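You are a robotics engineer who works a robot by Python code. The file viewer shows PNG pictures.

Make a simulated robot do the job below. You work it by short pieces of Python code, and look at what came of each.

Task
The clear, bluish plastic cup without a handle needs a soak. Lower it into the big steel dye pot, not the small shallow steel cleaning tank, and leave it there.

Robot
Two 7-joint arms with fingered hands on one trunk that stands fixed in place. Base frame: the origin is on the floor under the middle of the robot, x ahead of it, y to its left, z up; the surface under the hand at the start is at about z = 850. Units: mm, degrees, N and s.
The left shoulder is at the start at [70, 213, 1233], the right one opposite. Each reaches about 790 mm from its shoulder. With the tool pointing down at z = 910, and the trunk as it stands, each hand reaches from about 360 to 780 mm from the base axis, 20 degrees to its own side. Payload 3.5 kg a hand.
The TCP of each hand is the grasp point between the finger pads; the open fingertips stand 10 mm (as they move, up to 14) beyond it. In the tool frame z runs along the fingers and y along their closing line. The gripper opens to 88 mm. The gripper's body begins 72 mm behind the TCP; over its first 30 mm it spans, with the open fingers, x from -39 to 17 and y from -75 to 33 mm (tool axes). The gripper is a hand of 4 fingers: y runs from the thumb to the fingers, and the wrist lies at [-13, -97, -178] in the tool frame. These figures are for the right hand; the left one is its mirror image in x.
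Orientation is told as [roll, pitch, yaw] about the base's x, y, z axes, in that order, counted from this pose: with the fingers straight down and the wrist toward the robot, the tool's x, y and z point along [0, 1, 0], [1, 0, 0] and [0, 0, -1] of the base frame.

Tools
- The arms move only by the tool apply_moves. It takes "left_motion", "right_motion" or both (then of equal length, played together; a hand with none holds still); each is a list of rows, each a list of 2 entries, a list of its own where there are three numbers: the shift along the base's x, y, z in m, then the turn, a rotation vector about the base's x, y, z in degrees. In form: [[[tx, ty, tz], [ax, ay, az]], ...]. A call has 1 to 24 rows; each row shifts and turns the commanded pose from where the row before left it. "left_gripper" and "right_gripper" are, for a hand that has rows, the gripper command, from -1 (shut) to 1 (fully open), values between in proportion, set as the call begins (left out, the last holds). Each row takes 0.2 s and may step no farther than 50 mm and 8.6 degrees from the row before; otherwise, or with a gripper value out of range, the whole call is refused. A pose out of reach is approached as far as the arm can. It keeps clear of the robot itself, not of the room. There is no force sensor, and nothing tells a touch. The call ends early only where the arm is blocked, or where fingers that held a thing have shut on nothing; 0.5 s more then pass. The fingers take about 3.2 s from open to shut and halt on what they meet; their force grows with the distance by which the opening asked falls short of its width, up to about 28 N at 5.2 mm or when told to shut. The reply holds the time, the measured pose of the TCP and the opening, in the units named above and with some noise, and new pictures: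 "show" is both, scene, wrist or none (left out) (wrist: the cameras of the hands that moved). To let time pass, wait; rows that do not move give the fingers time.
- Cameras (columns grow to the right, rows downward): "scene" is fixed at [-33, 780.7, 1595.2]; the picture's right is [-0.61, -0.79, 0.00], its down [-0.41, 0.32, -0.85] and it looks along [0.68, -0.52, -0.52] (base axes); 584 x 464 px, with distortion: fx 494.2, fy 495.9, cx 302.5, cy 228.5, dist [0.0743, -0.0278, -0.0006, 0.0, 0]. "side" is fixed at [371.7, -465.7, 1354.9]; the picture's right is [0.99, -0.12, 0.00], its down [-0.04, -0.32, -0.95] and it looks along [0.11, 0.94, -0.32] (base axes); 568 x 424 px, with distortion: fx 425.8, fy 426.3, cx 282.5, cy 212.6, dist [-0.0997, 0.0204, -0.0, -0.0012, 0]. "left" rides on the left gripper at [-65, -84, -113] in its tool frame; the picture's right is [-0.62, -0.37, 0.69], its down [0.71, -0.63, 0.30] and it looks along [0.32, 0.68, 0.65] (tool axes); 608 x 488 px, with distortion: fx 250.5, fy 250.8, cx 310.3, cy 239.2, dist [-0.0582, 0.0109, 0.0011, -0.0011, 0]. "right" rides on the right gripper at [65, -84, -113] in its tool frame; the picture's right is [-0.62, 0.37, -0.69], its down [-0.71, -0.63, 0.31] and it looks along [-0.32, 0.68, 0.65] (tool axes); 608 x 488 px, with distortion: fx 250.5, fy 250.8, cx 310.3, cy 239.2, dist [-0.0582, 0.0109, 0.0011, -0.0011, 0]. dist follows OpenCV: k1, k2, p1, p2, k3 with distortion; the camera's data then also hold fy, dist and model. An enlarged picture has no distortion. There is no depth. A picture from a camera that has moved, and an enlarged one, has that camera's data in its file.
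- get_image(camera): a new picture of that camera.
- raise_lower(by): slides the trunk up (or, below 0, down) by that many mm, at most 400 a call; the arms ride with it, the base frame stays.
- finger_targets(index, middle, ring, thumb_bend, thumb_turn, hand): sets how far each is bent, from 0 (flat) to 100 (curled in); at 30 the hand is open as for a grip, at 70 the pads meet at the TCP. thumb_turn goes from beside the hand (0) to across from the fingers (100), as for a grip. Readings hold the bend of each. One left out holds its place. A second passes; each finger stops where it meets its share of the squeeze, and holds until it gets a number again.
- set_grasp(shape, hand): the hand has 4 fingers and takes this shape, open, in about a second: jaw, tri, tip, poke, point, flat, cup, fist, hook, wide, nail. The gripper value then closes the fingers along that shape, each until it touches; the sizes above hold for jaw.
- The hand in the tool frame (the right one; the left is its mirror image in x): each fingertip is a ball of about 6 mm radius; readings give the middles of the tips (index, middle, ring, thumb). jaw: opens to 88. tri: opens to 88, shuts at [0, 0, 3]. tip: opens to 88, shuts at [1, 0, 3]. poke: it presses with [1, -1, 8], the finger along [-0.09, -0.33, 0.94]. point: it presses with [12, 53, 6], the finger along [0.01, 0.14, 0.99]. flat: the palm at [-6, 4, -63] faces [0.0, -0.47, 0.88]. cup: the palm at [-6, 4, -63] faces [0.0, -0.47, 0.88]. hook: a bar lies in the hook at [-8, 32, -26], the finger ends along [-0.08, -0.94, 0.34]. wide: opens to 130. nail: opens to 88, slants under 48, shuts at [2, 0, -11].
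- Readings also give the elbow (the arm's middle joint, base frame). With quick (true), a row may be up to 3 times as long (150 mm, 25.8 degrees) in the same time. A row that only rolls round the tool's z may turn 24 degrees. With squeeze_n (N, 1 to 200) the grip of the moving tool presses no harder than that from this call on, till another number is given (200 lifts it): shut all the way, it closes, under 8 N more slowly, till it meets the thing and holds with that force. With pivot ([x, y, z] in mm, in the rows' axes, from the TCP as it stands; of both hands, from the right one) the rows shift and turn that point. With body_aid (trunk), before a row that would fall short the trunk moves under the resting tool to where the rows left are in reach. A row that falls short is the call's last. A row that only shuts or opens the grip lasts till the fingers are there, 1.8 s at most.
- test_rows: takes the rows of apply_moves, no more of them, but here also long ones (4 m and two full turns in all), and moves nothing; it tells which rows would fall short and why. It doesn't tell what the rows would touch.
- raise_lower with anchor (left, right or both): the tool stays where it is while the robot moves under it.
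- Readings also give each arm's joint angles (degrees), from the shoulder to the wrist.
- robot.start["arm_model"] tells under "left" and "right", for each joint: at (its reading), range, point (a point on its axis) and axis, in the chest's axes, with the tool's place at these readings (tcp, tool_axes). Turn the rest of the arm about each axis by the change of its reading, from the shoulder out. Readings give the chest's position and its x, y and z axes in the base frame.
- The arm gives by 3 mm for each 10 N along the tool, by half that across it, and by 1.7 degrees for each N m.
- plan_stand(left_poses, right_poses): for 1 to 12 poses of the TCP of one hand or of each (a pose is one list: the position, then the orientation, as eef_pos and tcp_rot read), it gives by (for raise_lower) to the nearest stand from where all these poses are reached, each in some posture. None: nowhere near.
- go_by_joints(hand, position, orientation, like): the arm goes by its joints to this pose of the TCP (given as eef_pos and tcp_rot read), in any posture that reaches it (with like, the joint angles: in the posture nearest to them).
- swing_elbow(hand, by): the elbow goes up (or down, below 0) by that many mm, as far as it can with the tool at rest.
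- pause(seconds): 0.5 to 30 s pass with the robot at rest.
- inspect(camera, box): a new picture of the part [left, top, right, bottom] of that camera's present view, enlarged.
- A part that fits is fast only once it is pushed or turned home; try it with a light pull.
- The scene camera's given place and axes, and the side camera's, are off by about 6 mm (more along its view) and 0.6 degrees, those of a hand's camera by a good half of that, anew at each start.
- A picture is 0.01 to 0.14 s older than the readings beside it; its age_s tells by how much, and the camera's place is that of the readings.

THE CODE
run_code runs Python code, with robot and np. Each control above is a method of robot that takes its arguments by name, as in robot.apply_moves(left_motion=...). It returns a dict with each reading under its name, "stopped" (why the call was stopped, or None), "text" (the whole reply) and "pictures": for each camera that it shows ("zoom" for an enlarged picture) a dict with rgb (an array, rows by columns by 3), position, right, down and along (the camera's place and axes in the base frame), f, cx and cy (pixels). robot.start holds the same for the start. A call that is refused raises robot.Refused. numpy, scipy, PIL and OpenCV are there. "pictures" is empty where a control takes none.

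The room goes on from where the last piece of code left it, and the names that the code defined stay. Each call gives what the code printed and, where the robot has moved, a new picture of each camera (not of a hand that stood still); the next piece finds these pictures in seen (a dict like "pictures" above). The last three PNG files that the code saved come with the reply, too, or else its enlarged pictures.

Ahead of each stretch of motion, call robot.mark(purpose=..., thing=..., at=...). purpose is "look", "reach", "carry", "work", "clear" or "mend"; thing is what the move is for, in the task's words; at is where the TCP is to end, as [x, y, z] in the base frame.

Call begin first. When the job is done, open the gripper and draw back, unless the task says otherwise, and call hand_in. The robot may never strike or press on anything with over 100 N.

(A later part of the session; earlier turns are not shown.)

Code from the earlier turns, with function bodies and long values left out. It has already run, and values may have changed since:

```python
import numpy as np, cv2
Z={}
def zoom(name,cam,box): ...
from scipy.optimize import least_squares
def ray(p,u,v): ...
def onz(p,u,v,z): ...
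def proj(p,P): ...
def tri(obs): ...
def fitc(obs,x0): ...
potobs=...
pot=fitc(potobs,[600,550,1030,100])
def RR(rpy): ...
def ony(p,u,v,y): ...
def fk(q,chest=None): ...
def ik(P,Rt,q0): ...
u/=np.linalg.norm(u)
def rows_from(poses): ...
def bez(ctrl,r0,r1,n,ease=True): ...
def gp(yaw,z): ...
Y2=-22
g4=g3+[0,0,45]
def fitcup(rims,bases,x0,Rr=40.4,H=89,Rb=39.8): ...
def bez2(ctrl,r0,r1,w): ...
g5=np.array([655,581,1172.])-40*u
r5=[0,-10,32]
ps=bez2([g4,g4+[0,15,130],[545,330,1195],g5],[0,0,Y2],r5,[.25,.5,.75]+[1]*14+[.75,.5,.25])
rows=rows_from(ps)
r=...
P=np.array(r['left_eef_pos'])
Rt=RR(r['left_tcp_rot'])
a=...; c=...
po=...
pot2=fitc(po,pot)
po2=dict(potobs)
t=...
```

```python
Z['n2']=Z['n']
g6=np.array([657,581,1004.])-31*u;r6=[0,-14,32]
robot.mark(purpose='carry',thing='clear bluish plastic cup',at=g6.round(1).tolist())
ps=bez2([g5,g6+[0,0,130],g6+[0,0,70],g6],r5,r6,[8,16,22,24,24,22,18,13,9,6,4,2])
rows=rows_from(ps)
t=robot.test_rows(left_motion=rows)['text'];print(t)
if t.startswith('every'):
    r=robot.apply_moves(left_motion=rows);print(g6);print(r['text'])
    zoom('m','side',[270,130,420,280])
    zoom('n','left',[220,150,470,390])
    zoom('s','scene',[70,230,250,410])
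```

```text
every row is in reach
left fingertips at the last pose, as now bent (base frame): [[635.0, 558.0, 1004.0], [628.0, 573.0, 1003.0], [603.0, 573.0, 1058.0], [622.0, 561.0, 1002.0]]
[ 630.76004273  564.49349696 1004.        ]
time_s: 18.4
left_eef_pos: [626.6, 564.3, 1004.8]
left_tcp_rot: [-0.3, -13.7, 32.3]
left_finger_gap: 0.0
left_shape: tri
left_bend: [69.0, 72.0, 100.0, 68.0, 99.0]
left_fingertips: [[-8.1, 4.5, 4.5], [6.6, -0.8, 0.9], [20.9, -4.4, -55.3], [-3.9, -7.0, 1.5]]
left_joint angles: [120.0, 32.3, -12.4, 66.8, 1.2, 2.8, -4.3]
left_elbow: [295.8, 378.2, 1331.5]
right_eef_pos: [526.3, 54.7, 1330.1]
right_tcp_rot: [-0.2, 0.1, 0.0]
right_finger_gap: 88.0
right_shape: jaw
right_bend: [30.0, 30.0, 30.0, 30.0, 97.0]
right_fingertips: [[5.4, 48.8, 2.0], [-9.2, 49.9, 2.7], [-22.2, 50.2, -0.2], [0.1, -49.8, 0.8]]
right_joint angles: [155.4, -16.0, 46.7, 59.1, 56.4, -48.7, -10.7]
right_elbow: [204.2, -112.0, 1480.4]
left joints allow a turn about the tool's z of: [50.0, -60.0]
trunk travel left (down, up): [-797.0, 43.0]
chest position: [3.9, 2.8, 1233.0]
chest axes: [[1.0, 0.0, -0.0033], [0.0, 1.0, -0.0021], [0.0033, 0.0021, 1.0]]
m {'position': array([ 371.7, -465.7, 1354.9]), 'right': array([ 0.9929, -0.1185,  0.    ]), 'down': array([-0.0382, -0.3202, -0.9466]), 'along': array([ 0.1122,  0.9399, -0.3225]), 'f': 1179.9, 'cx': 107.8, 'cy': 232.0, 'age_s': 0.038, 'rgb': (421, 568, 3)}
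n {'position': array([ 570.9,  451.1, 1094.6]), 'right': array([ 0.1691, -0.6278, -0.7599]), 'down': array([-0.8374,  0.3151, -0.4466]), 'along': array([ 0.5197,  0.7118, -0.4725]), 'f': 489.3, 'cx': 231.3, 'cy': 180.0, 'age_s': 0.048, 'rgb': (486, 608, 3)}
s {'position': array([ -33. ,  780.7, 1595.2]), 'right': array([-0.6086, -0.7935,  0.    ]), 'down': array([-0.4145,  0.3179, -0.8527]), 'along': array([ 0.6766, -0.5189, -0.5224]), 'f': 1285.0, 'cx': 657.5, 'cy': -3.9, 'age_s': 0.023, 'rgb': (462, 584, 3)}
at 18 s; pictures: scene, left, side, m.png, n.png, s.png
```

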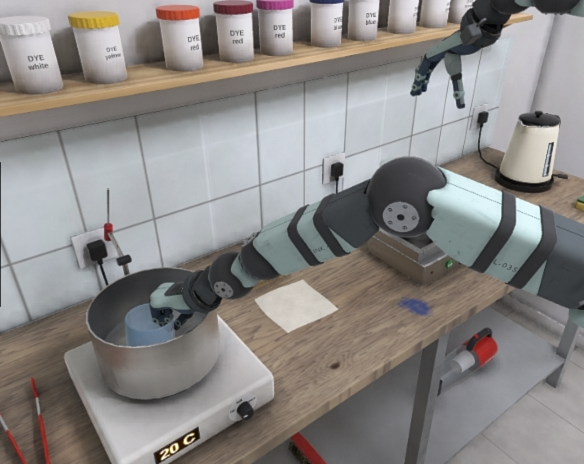

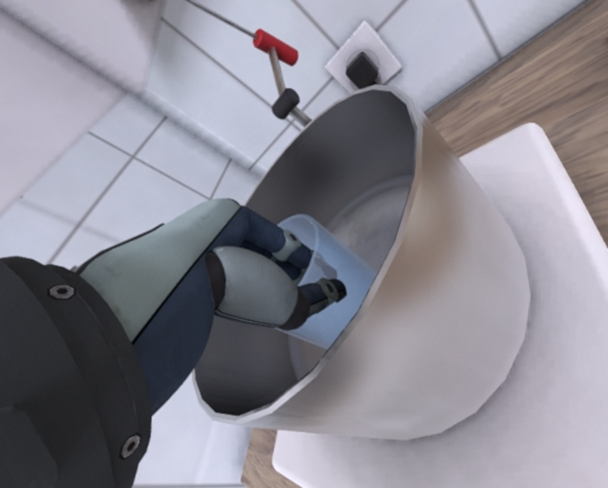

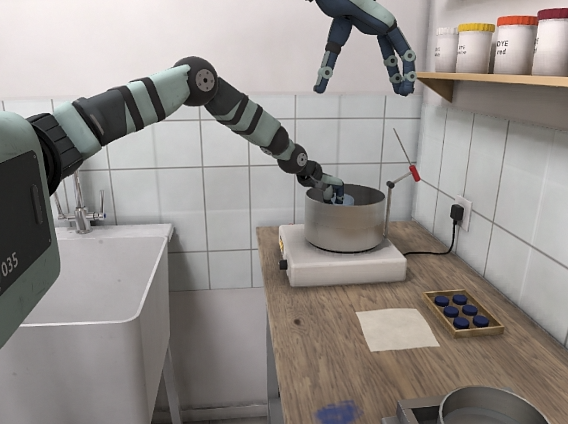

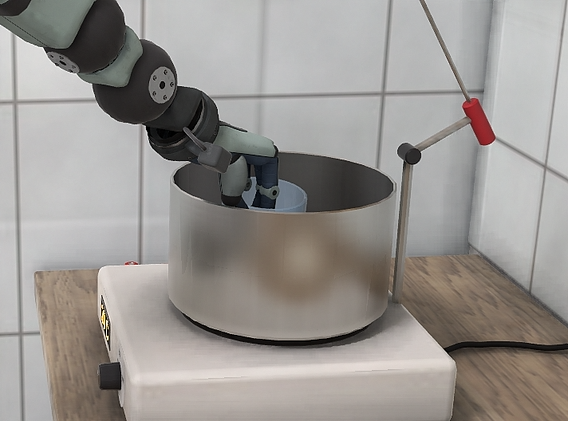

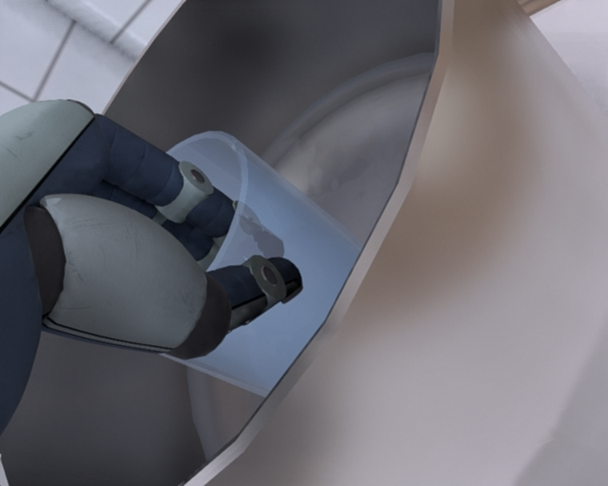

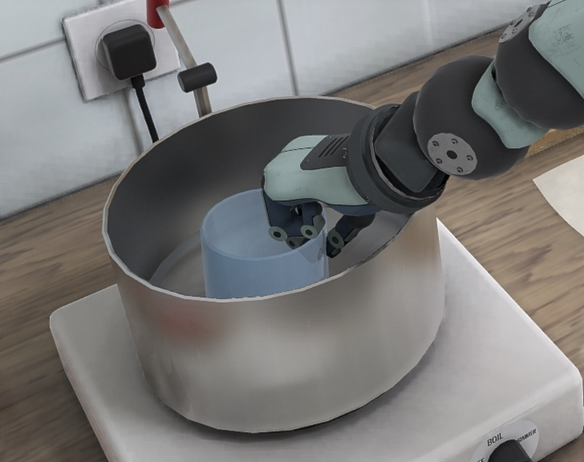

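```python
P=np.array(r['left_eef_pos']);Rt=RR(r['left_tcp_rot'])
# correct the fixed cameras by their offset seen on the pot's rim
Z['s']['position']=np.array([-33.,780.7,1595.2])+[9.1,-0.2,0];Z['m']['position']=np.array([371.7,-465.7,1354.9])+[-4.7,-2.4,0]
rims={'n':[(168,151),(190,136),(215,130),(238,140),(248,165),(245,200),(232,235),(210,270)],'s':[(201,232),(210,208),(235,193),(260,188),(210,250),(245,260),(280,256),(327,215)],'m':[(307,197),(298,186),(280,180),(300,207)]}
c,a=fitcup(rims,{},[645,595,1019,0,0])
print('tool',(Rt.T@(c-P)).round(1),(Rt.T@a).round(3))
fitc(rims,[645,595,1019,40])
print((P+np.array(r['left_fingertips'])@Rt.T).round(1))
```

```text
rim c [ 645.5  594.2 1024.8] axis [ 0.052 -0.126  0.991] tilt 7.8 base c [640.8 605.5 936.7] lowest 931.2 rms 0.96
tool [ 15.2  35.8 -12. ] [-0.139  0.212 -0.967]
fit [ 646.6  592.  1023.9   41. ] rms 4.22
   n [640.7 593.1  42.5] 1.62
   s [648.6 593.4  38.9] 1.84
   m [615.  594.7  70.9] 0.61
[[ 635.5  560.3 1001.5]
 [ 622.6  569.6 1003.7]
 [ 600.6  572.9 1057.4]
 [ 623.2  557.6 1001.7]]
at 18 s; pictures: none, as the robot has not moved
```

```python
def axis_from(lines):
    N=[]
    for k,p0,p1 in lines:
        n=np.cross(ray(Z[k],*p0)[1],ray(Z[k],*p1)[1]);N.append(n/np.linalg.norm(n))
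    a=np.linalg.svd(np.array(N))[2][-1];a*=np.sign(a[2]);print(a.round(3),np.degrees(np.arccos(a[2])).round(1),(np.array(N)@a).round(3));return a
axis_from([('s',(201,235),(207,295)),('s',(327,235),(329,278)),('n',(238,140),(360,248)),('n',(165,354),(265,397))])
zoom('n3','left',[260,200,390,360])
zoom('s3','scene',[110,280,205,360])
```

```text
[ 0.046 -0.126  0.991] 7.7 [-0.005 -0.002  0.013 -0.012]
n3 {'position': array([ 570.9,  451.1, 1094.6]), 'right': array([ 0.1691, -0.6278, -0.7599]), 'down': array([-0.8374,  0.3151, -0.4466]), 'along': array([ 0.5197,  0.7118, -0.4725]), 'f': 750.3, 'cx': 258.5, 'cy': 118.3, 'age_s': 0.048, 'rgb': (486, 608, 3)}
s3 {'position': array([ -33. ,  780.7, 1595.2]), 'right': array([-0.6086, -0.7935,  0.    ]), 'down': array([-0.4145,  0.3179, -0.8527]), 'along': array([ 0.6766, -0.5189, -0.5224]), 'f': 2880.3, 'cx': 1128.8, 'cy': -296.2, 'age_s': 0.023, 'rgb': (462, 584, 3)}
at 18 s; pictures: n3.png, s3.png
```

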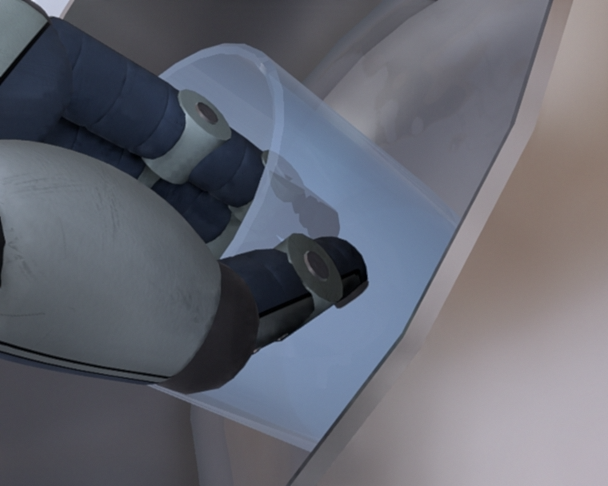

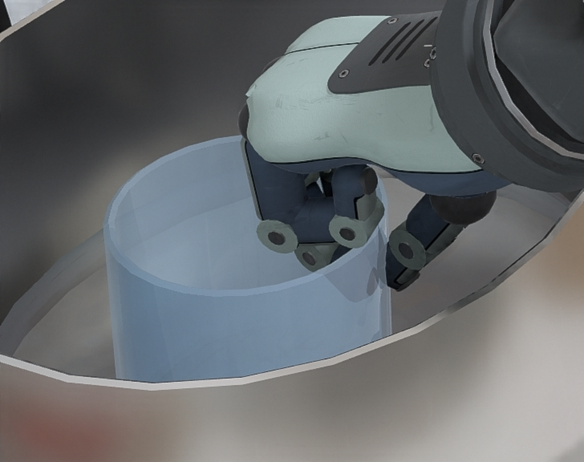

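```python
g8=np.array([520,495,1200.])
robot.mark(purpose='clear',thing='clear bluish plastic cup',at=g8.tolist())
r=robot.apply_moves(left_motion=[[[0,0,0],[0,0,0]]],left_gripper=-0.3);print(r['text'])
zoom('n','left',[220,150,470,390])
zoom('s','scene',[70,230,250,410])
zoom('m','side',[270,130,420,280])
```

```text
time_s: 19.9
left_eef_pos: [626.8, 564.0, 1005.0]
left_tcp_rot: [-0.3, -13.7, 32.3]
left_finger_gap: 30.6
left_shape: tri
left_bend: [56.0, 57.0, 96.0, 56.0, 100.0]
left_fingertips: [[-7.5, 21.5, 3.2], [7.0, 20.9, 3.3], [21.2, -6.5, -47.8], [-1.3, -22.4, 3.4]]
left_joint angles: [120.0, 32.3, -12.4, 66.8, 1.2, 2.7, -4.3]
left_elbow: [295.8, 378.2, 1331.5]
right_eef_pos: [526.4, 54.7, 1330.0]
right_tcp_rot: [-0.2, 0.1, 0.0]
right_finger_gap: 88.0
right_shape: jaw
right_bend: [30.0, 30.0, 30.0, 30.0, 97.0]
right_fingertips: [[5.4, 48.8, 2.0], [-9.2, 49.9, 2.7], [-22.2, 50.2, -0.2], [0.1, -49.8, 0.8]]
right_joint angles: [155.4, -16.0, 46.7, 59.1, 56.4, -48.7, -10.7]
right_elbow: [204.2, -112.0, 1480.4]
left joints allow a turn about the tool's z of: [50.0, -60.0]
trunk travel left (down, up): [-797.0, 43.0]
chest position: [4.0, 2.8, 1233.0]
chest axes: [[1.0, 0.0, -0.0033], [0.0, 1.0, -0.0021], [0.0033, 0.0021, 1.0]]
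n {'position': array([ 571.1,  450.9, 1094.8]), 'right': array([ 0.1687, -0.6282, -0.7596]), 'down': array([-0.8371,  0.3156, -0.4468]), 'along': array([ 0.5203,  0.7112, -0.4726]), 'f': 489.3, 'cx': 231.3, 'cy': 180.0, 'age_s': 0.031, 'rgb': (486, 608, 3)}
s {'position': array([ -33. ,  780.7, 1595.2]), 'right': array([-0.6086, -0.7935,  0.    ]), 'down': array([-0.4145,  0.3179, -0.8527]), 'along': array([ 0.6766, -0.5189, -0.5224]), 'f': 1285.0, 'cx': 657.5, 'cy': -3.9, 'age_s': 0.039, 'rgb': (462, 584, 3)}
m {'position': array([ 371.7, -465.7, 1354.9]), 'right': array([ 0.9929, -0.1185,  0.    ]), 'down': array([-0.0382, -0.3202, -0.9466]), 'along': array([ 0.1122,  0.9399, -0.3225]), 'f': 1179.9, 'cx': 107.8, 'cy': 232.0, 'age_s': 0.054, 'rgb': (421, 568, 3)}
at 20 s; pictures: scene, left, side, n.png, s.png, m.png
```

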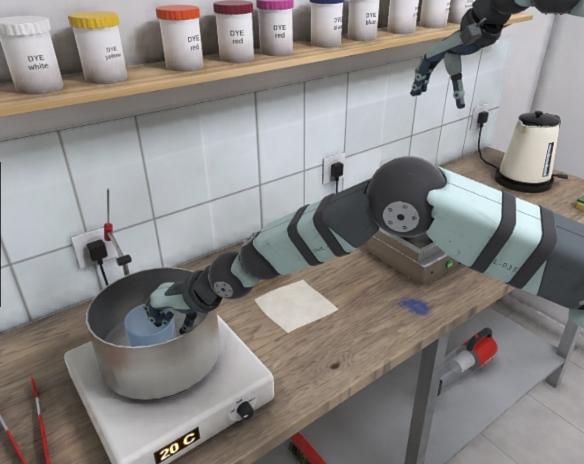

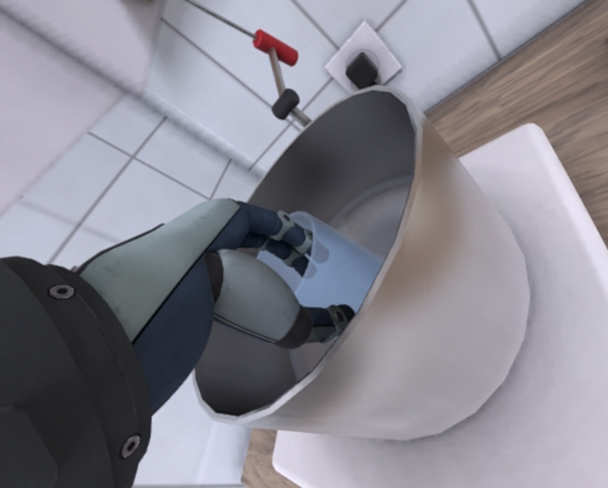

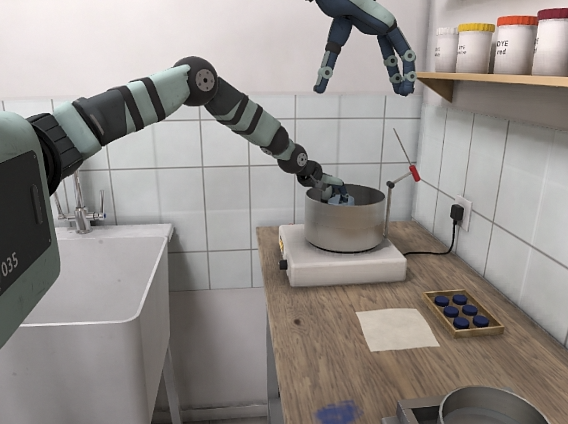

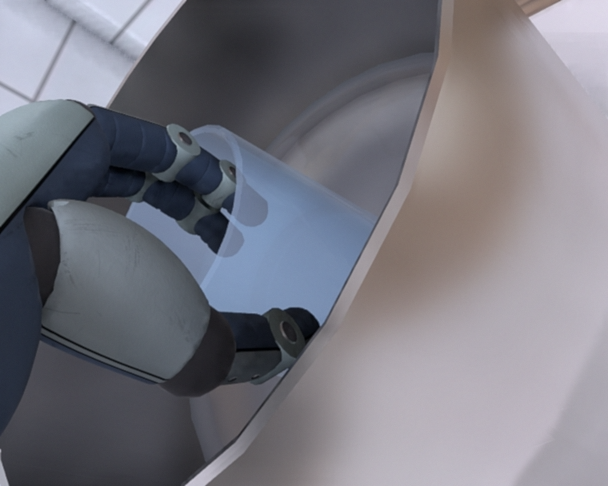

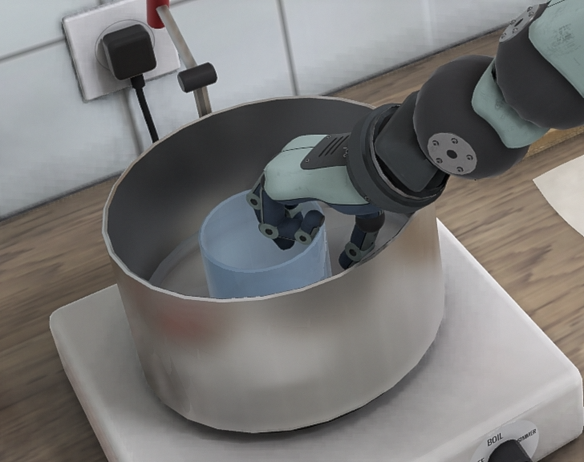

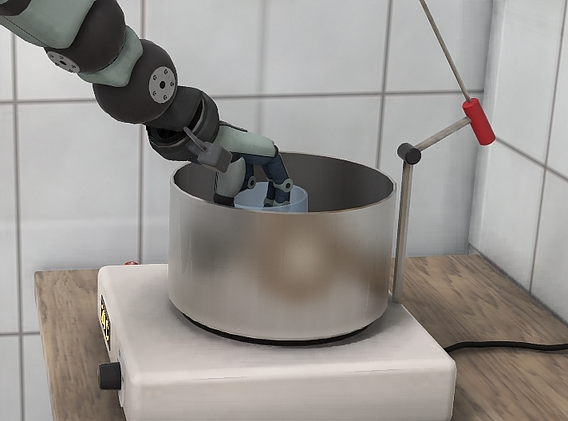

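```python
ps=[(g6+[0,0,z],r6) for z in [0,10,28,52]]
ps+=bez2([g6+[0,0,52],g6+[0,0,150],g8],r6,[0,-8,28],[1,1.1,1.2,1.2,1.1,.9,.6,.3])[1:]
rows=rows_from(ps)
t=robot.test_rows(left_motion=rows)['text'];print(t)
if t.startswith('every'):
    r=robot.apply_moves(left_motion=rows,left_gripper=1);print(r['text'])
    zoom('n','left',[270,140,500,370])
    zoom('s','scene',[60,240,290,464])
    zoom('m','side',[270,130,420,280])
```

```text
every row is in reach
left fingertips at the last pose, as now bent (base frame): [[541.0, 499.0, 1202.0], [533.0, 511.0, 1201.0], [497.0, 508.0, 1247.0], [498.0, 484.0, 1195.0]]
time_s: 22.6
left_eef_pos: [518.1, 495.7, 1201.9]
left_tcp_rot: [0.1, -8.0, 28.1]
left_finger_gap: 88.0
left_shape: tri
left_bend: [30.0, 30.0, 95.0, 30.0, 97.0]
left_fingertips: [[-8.4, 49.1, 2.2], [7.4, 49.5, 2.8], [21.2, -6.5, -47.8], [-0.1, -49.9, 0.0]]
left_joint angles: [165.4, 19.9, -26.0, 98.8, 5.9, -13.6, -10.8]
left_elbow: [165.6, 322.4, 1491.3]
right_eef_pos: [526.4, 54.8, 1329.9]
right_tcp_rot: [-0.2, 0.1, 0.0]
right_finger_gap: 88.0
right_shape: jaw
right_bend: [30.0, 30.0, 30.0, 30.0, 97.0]
right_fingertips: [[5.4, 48.8, 2.0], [-9.2, 49.9, 2.7], [-22.2, 50.2, -0.2], [0.1, -49.8, 0.8]]
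right_joint angles: [155.2, -16.2, 46.5, 58.8, 56.4, -48.8, -10.7]
right_elbow: [203.3, -109.8, 1476.2]
left joints allow a turn about the tool's z of: [90.0, -130.0]
trunk travel left (down, up): [-797.0, 43.0]
chest position: [3.2, 2.6, 1233.3]
chest axes: [[1.0, 0.0, -0.0026], [0.0, 1.0, -0.0018], [0.0026, 0.0018, 1.0]]
n {'position': array([ 461.9,  391.5, 1300.4]), 'right': array([ 0.0548, -0.6732, -0.7373]), 'down': array([-0.849 ,  0.3573, -0.3893]), 'along': array([ 0.5256,  0.6474, -0.552 ]), 'f': 507.1, 'cx': 143.9, 'cy': 209.9, 'age_s': 0.046, 'rgb': (486, 608, 3)}
s {'position': array([ -33. ,  780.7, 1595.2]), 'right': array([-0.6086, -0.7935,  0.    ]), 'down': array([-0.4145,  0.3179, -0.8527]), 'along': array([ 0.6766, -0.5189, -0.5224]), 'f': 1037.6, 'cx': 555.5, 'cy': -23.9, 'age_s': 0.055, 'rgb': (462, 584, 3)}
m {'position': array([ 371.7, -465.7, 1354.9]), 'right': array([ 0.9929, -0.1185,  0.    ]), 'down': array([-0.0382, -0.3202, -0.9466]), 'along': array([ 0.1122,  0.9399, -0.3225]), 'f': 1179.9, 'cx': 107.8, 'cy': 232.0, 'age_s': 0.036, 'rgb': (421, 568, 3)}
at 23 s; pictures: scene, left, side, n.png, s.png, m.png
```

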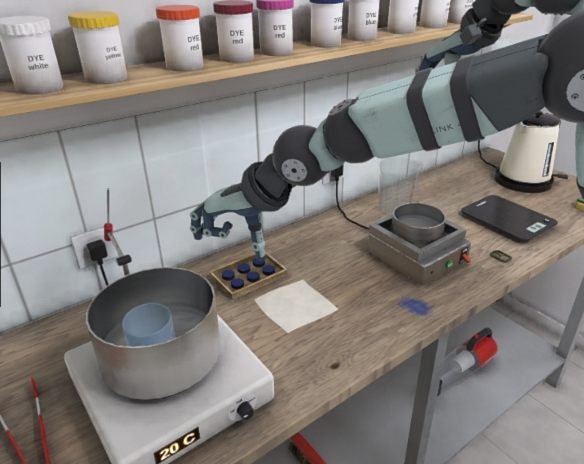

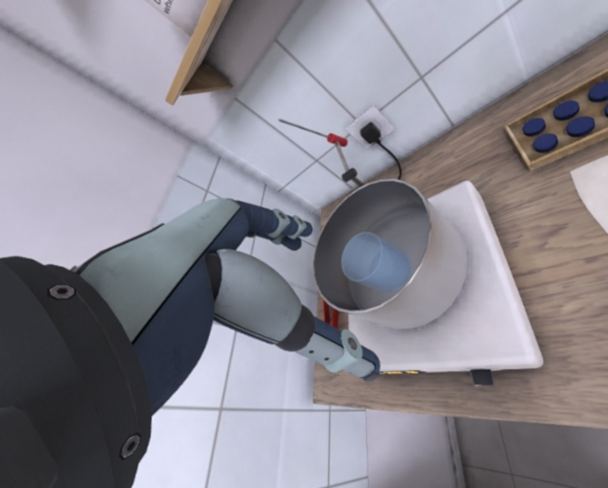

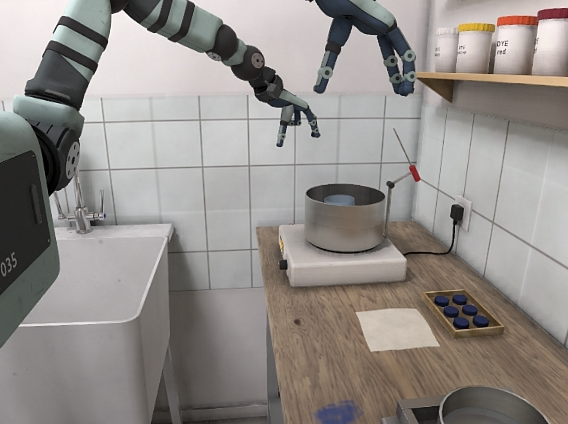

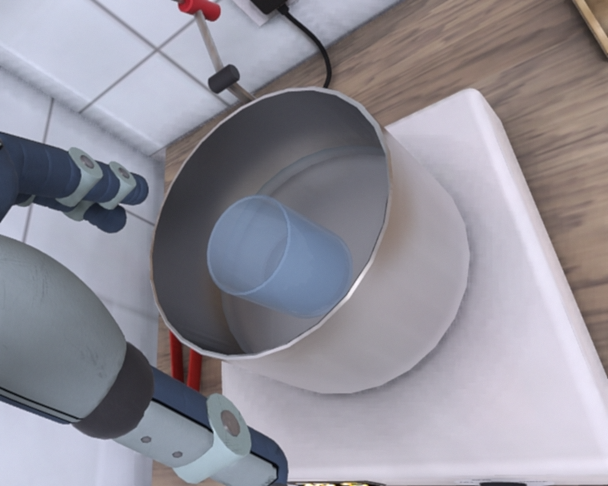

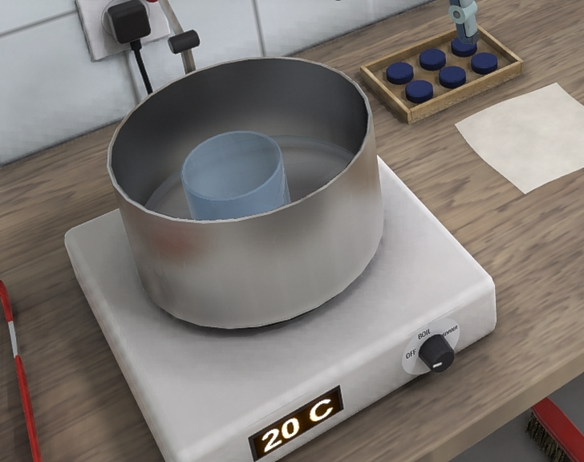

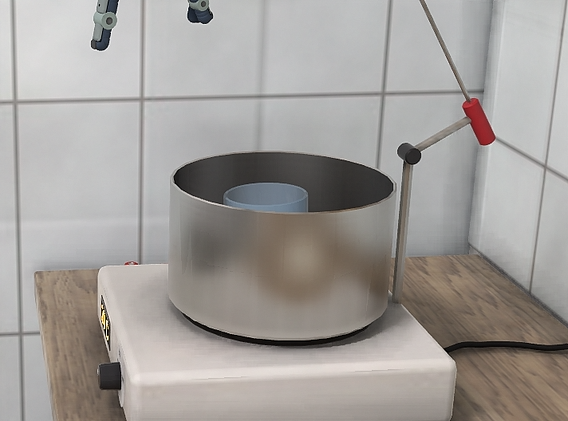

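Request:
hand_in()

```text
Handed in.
```

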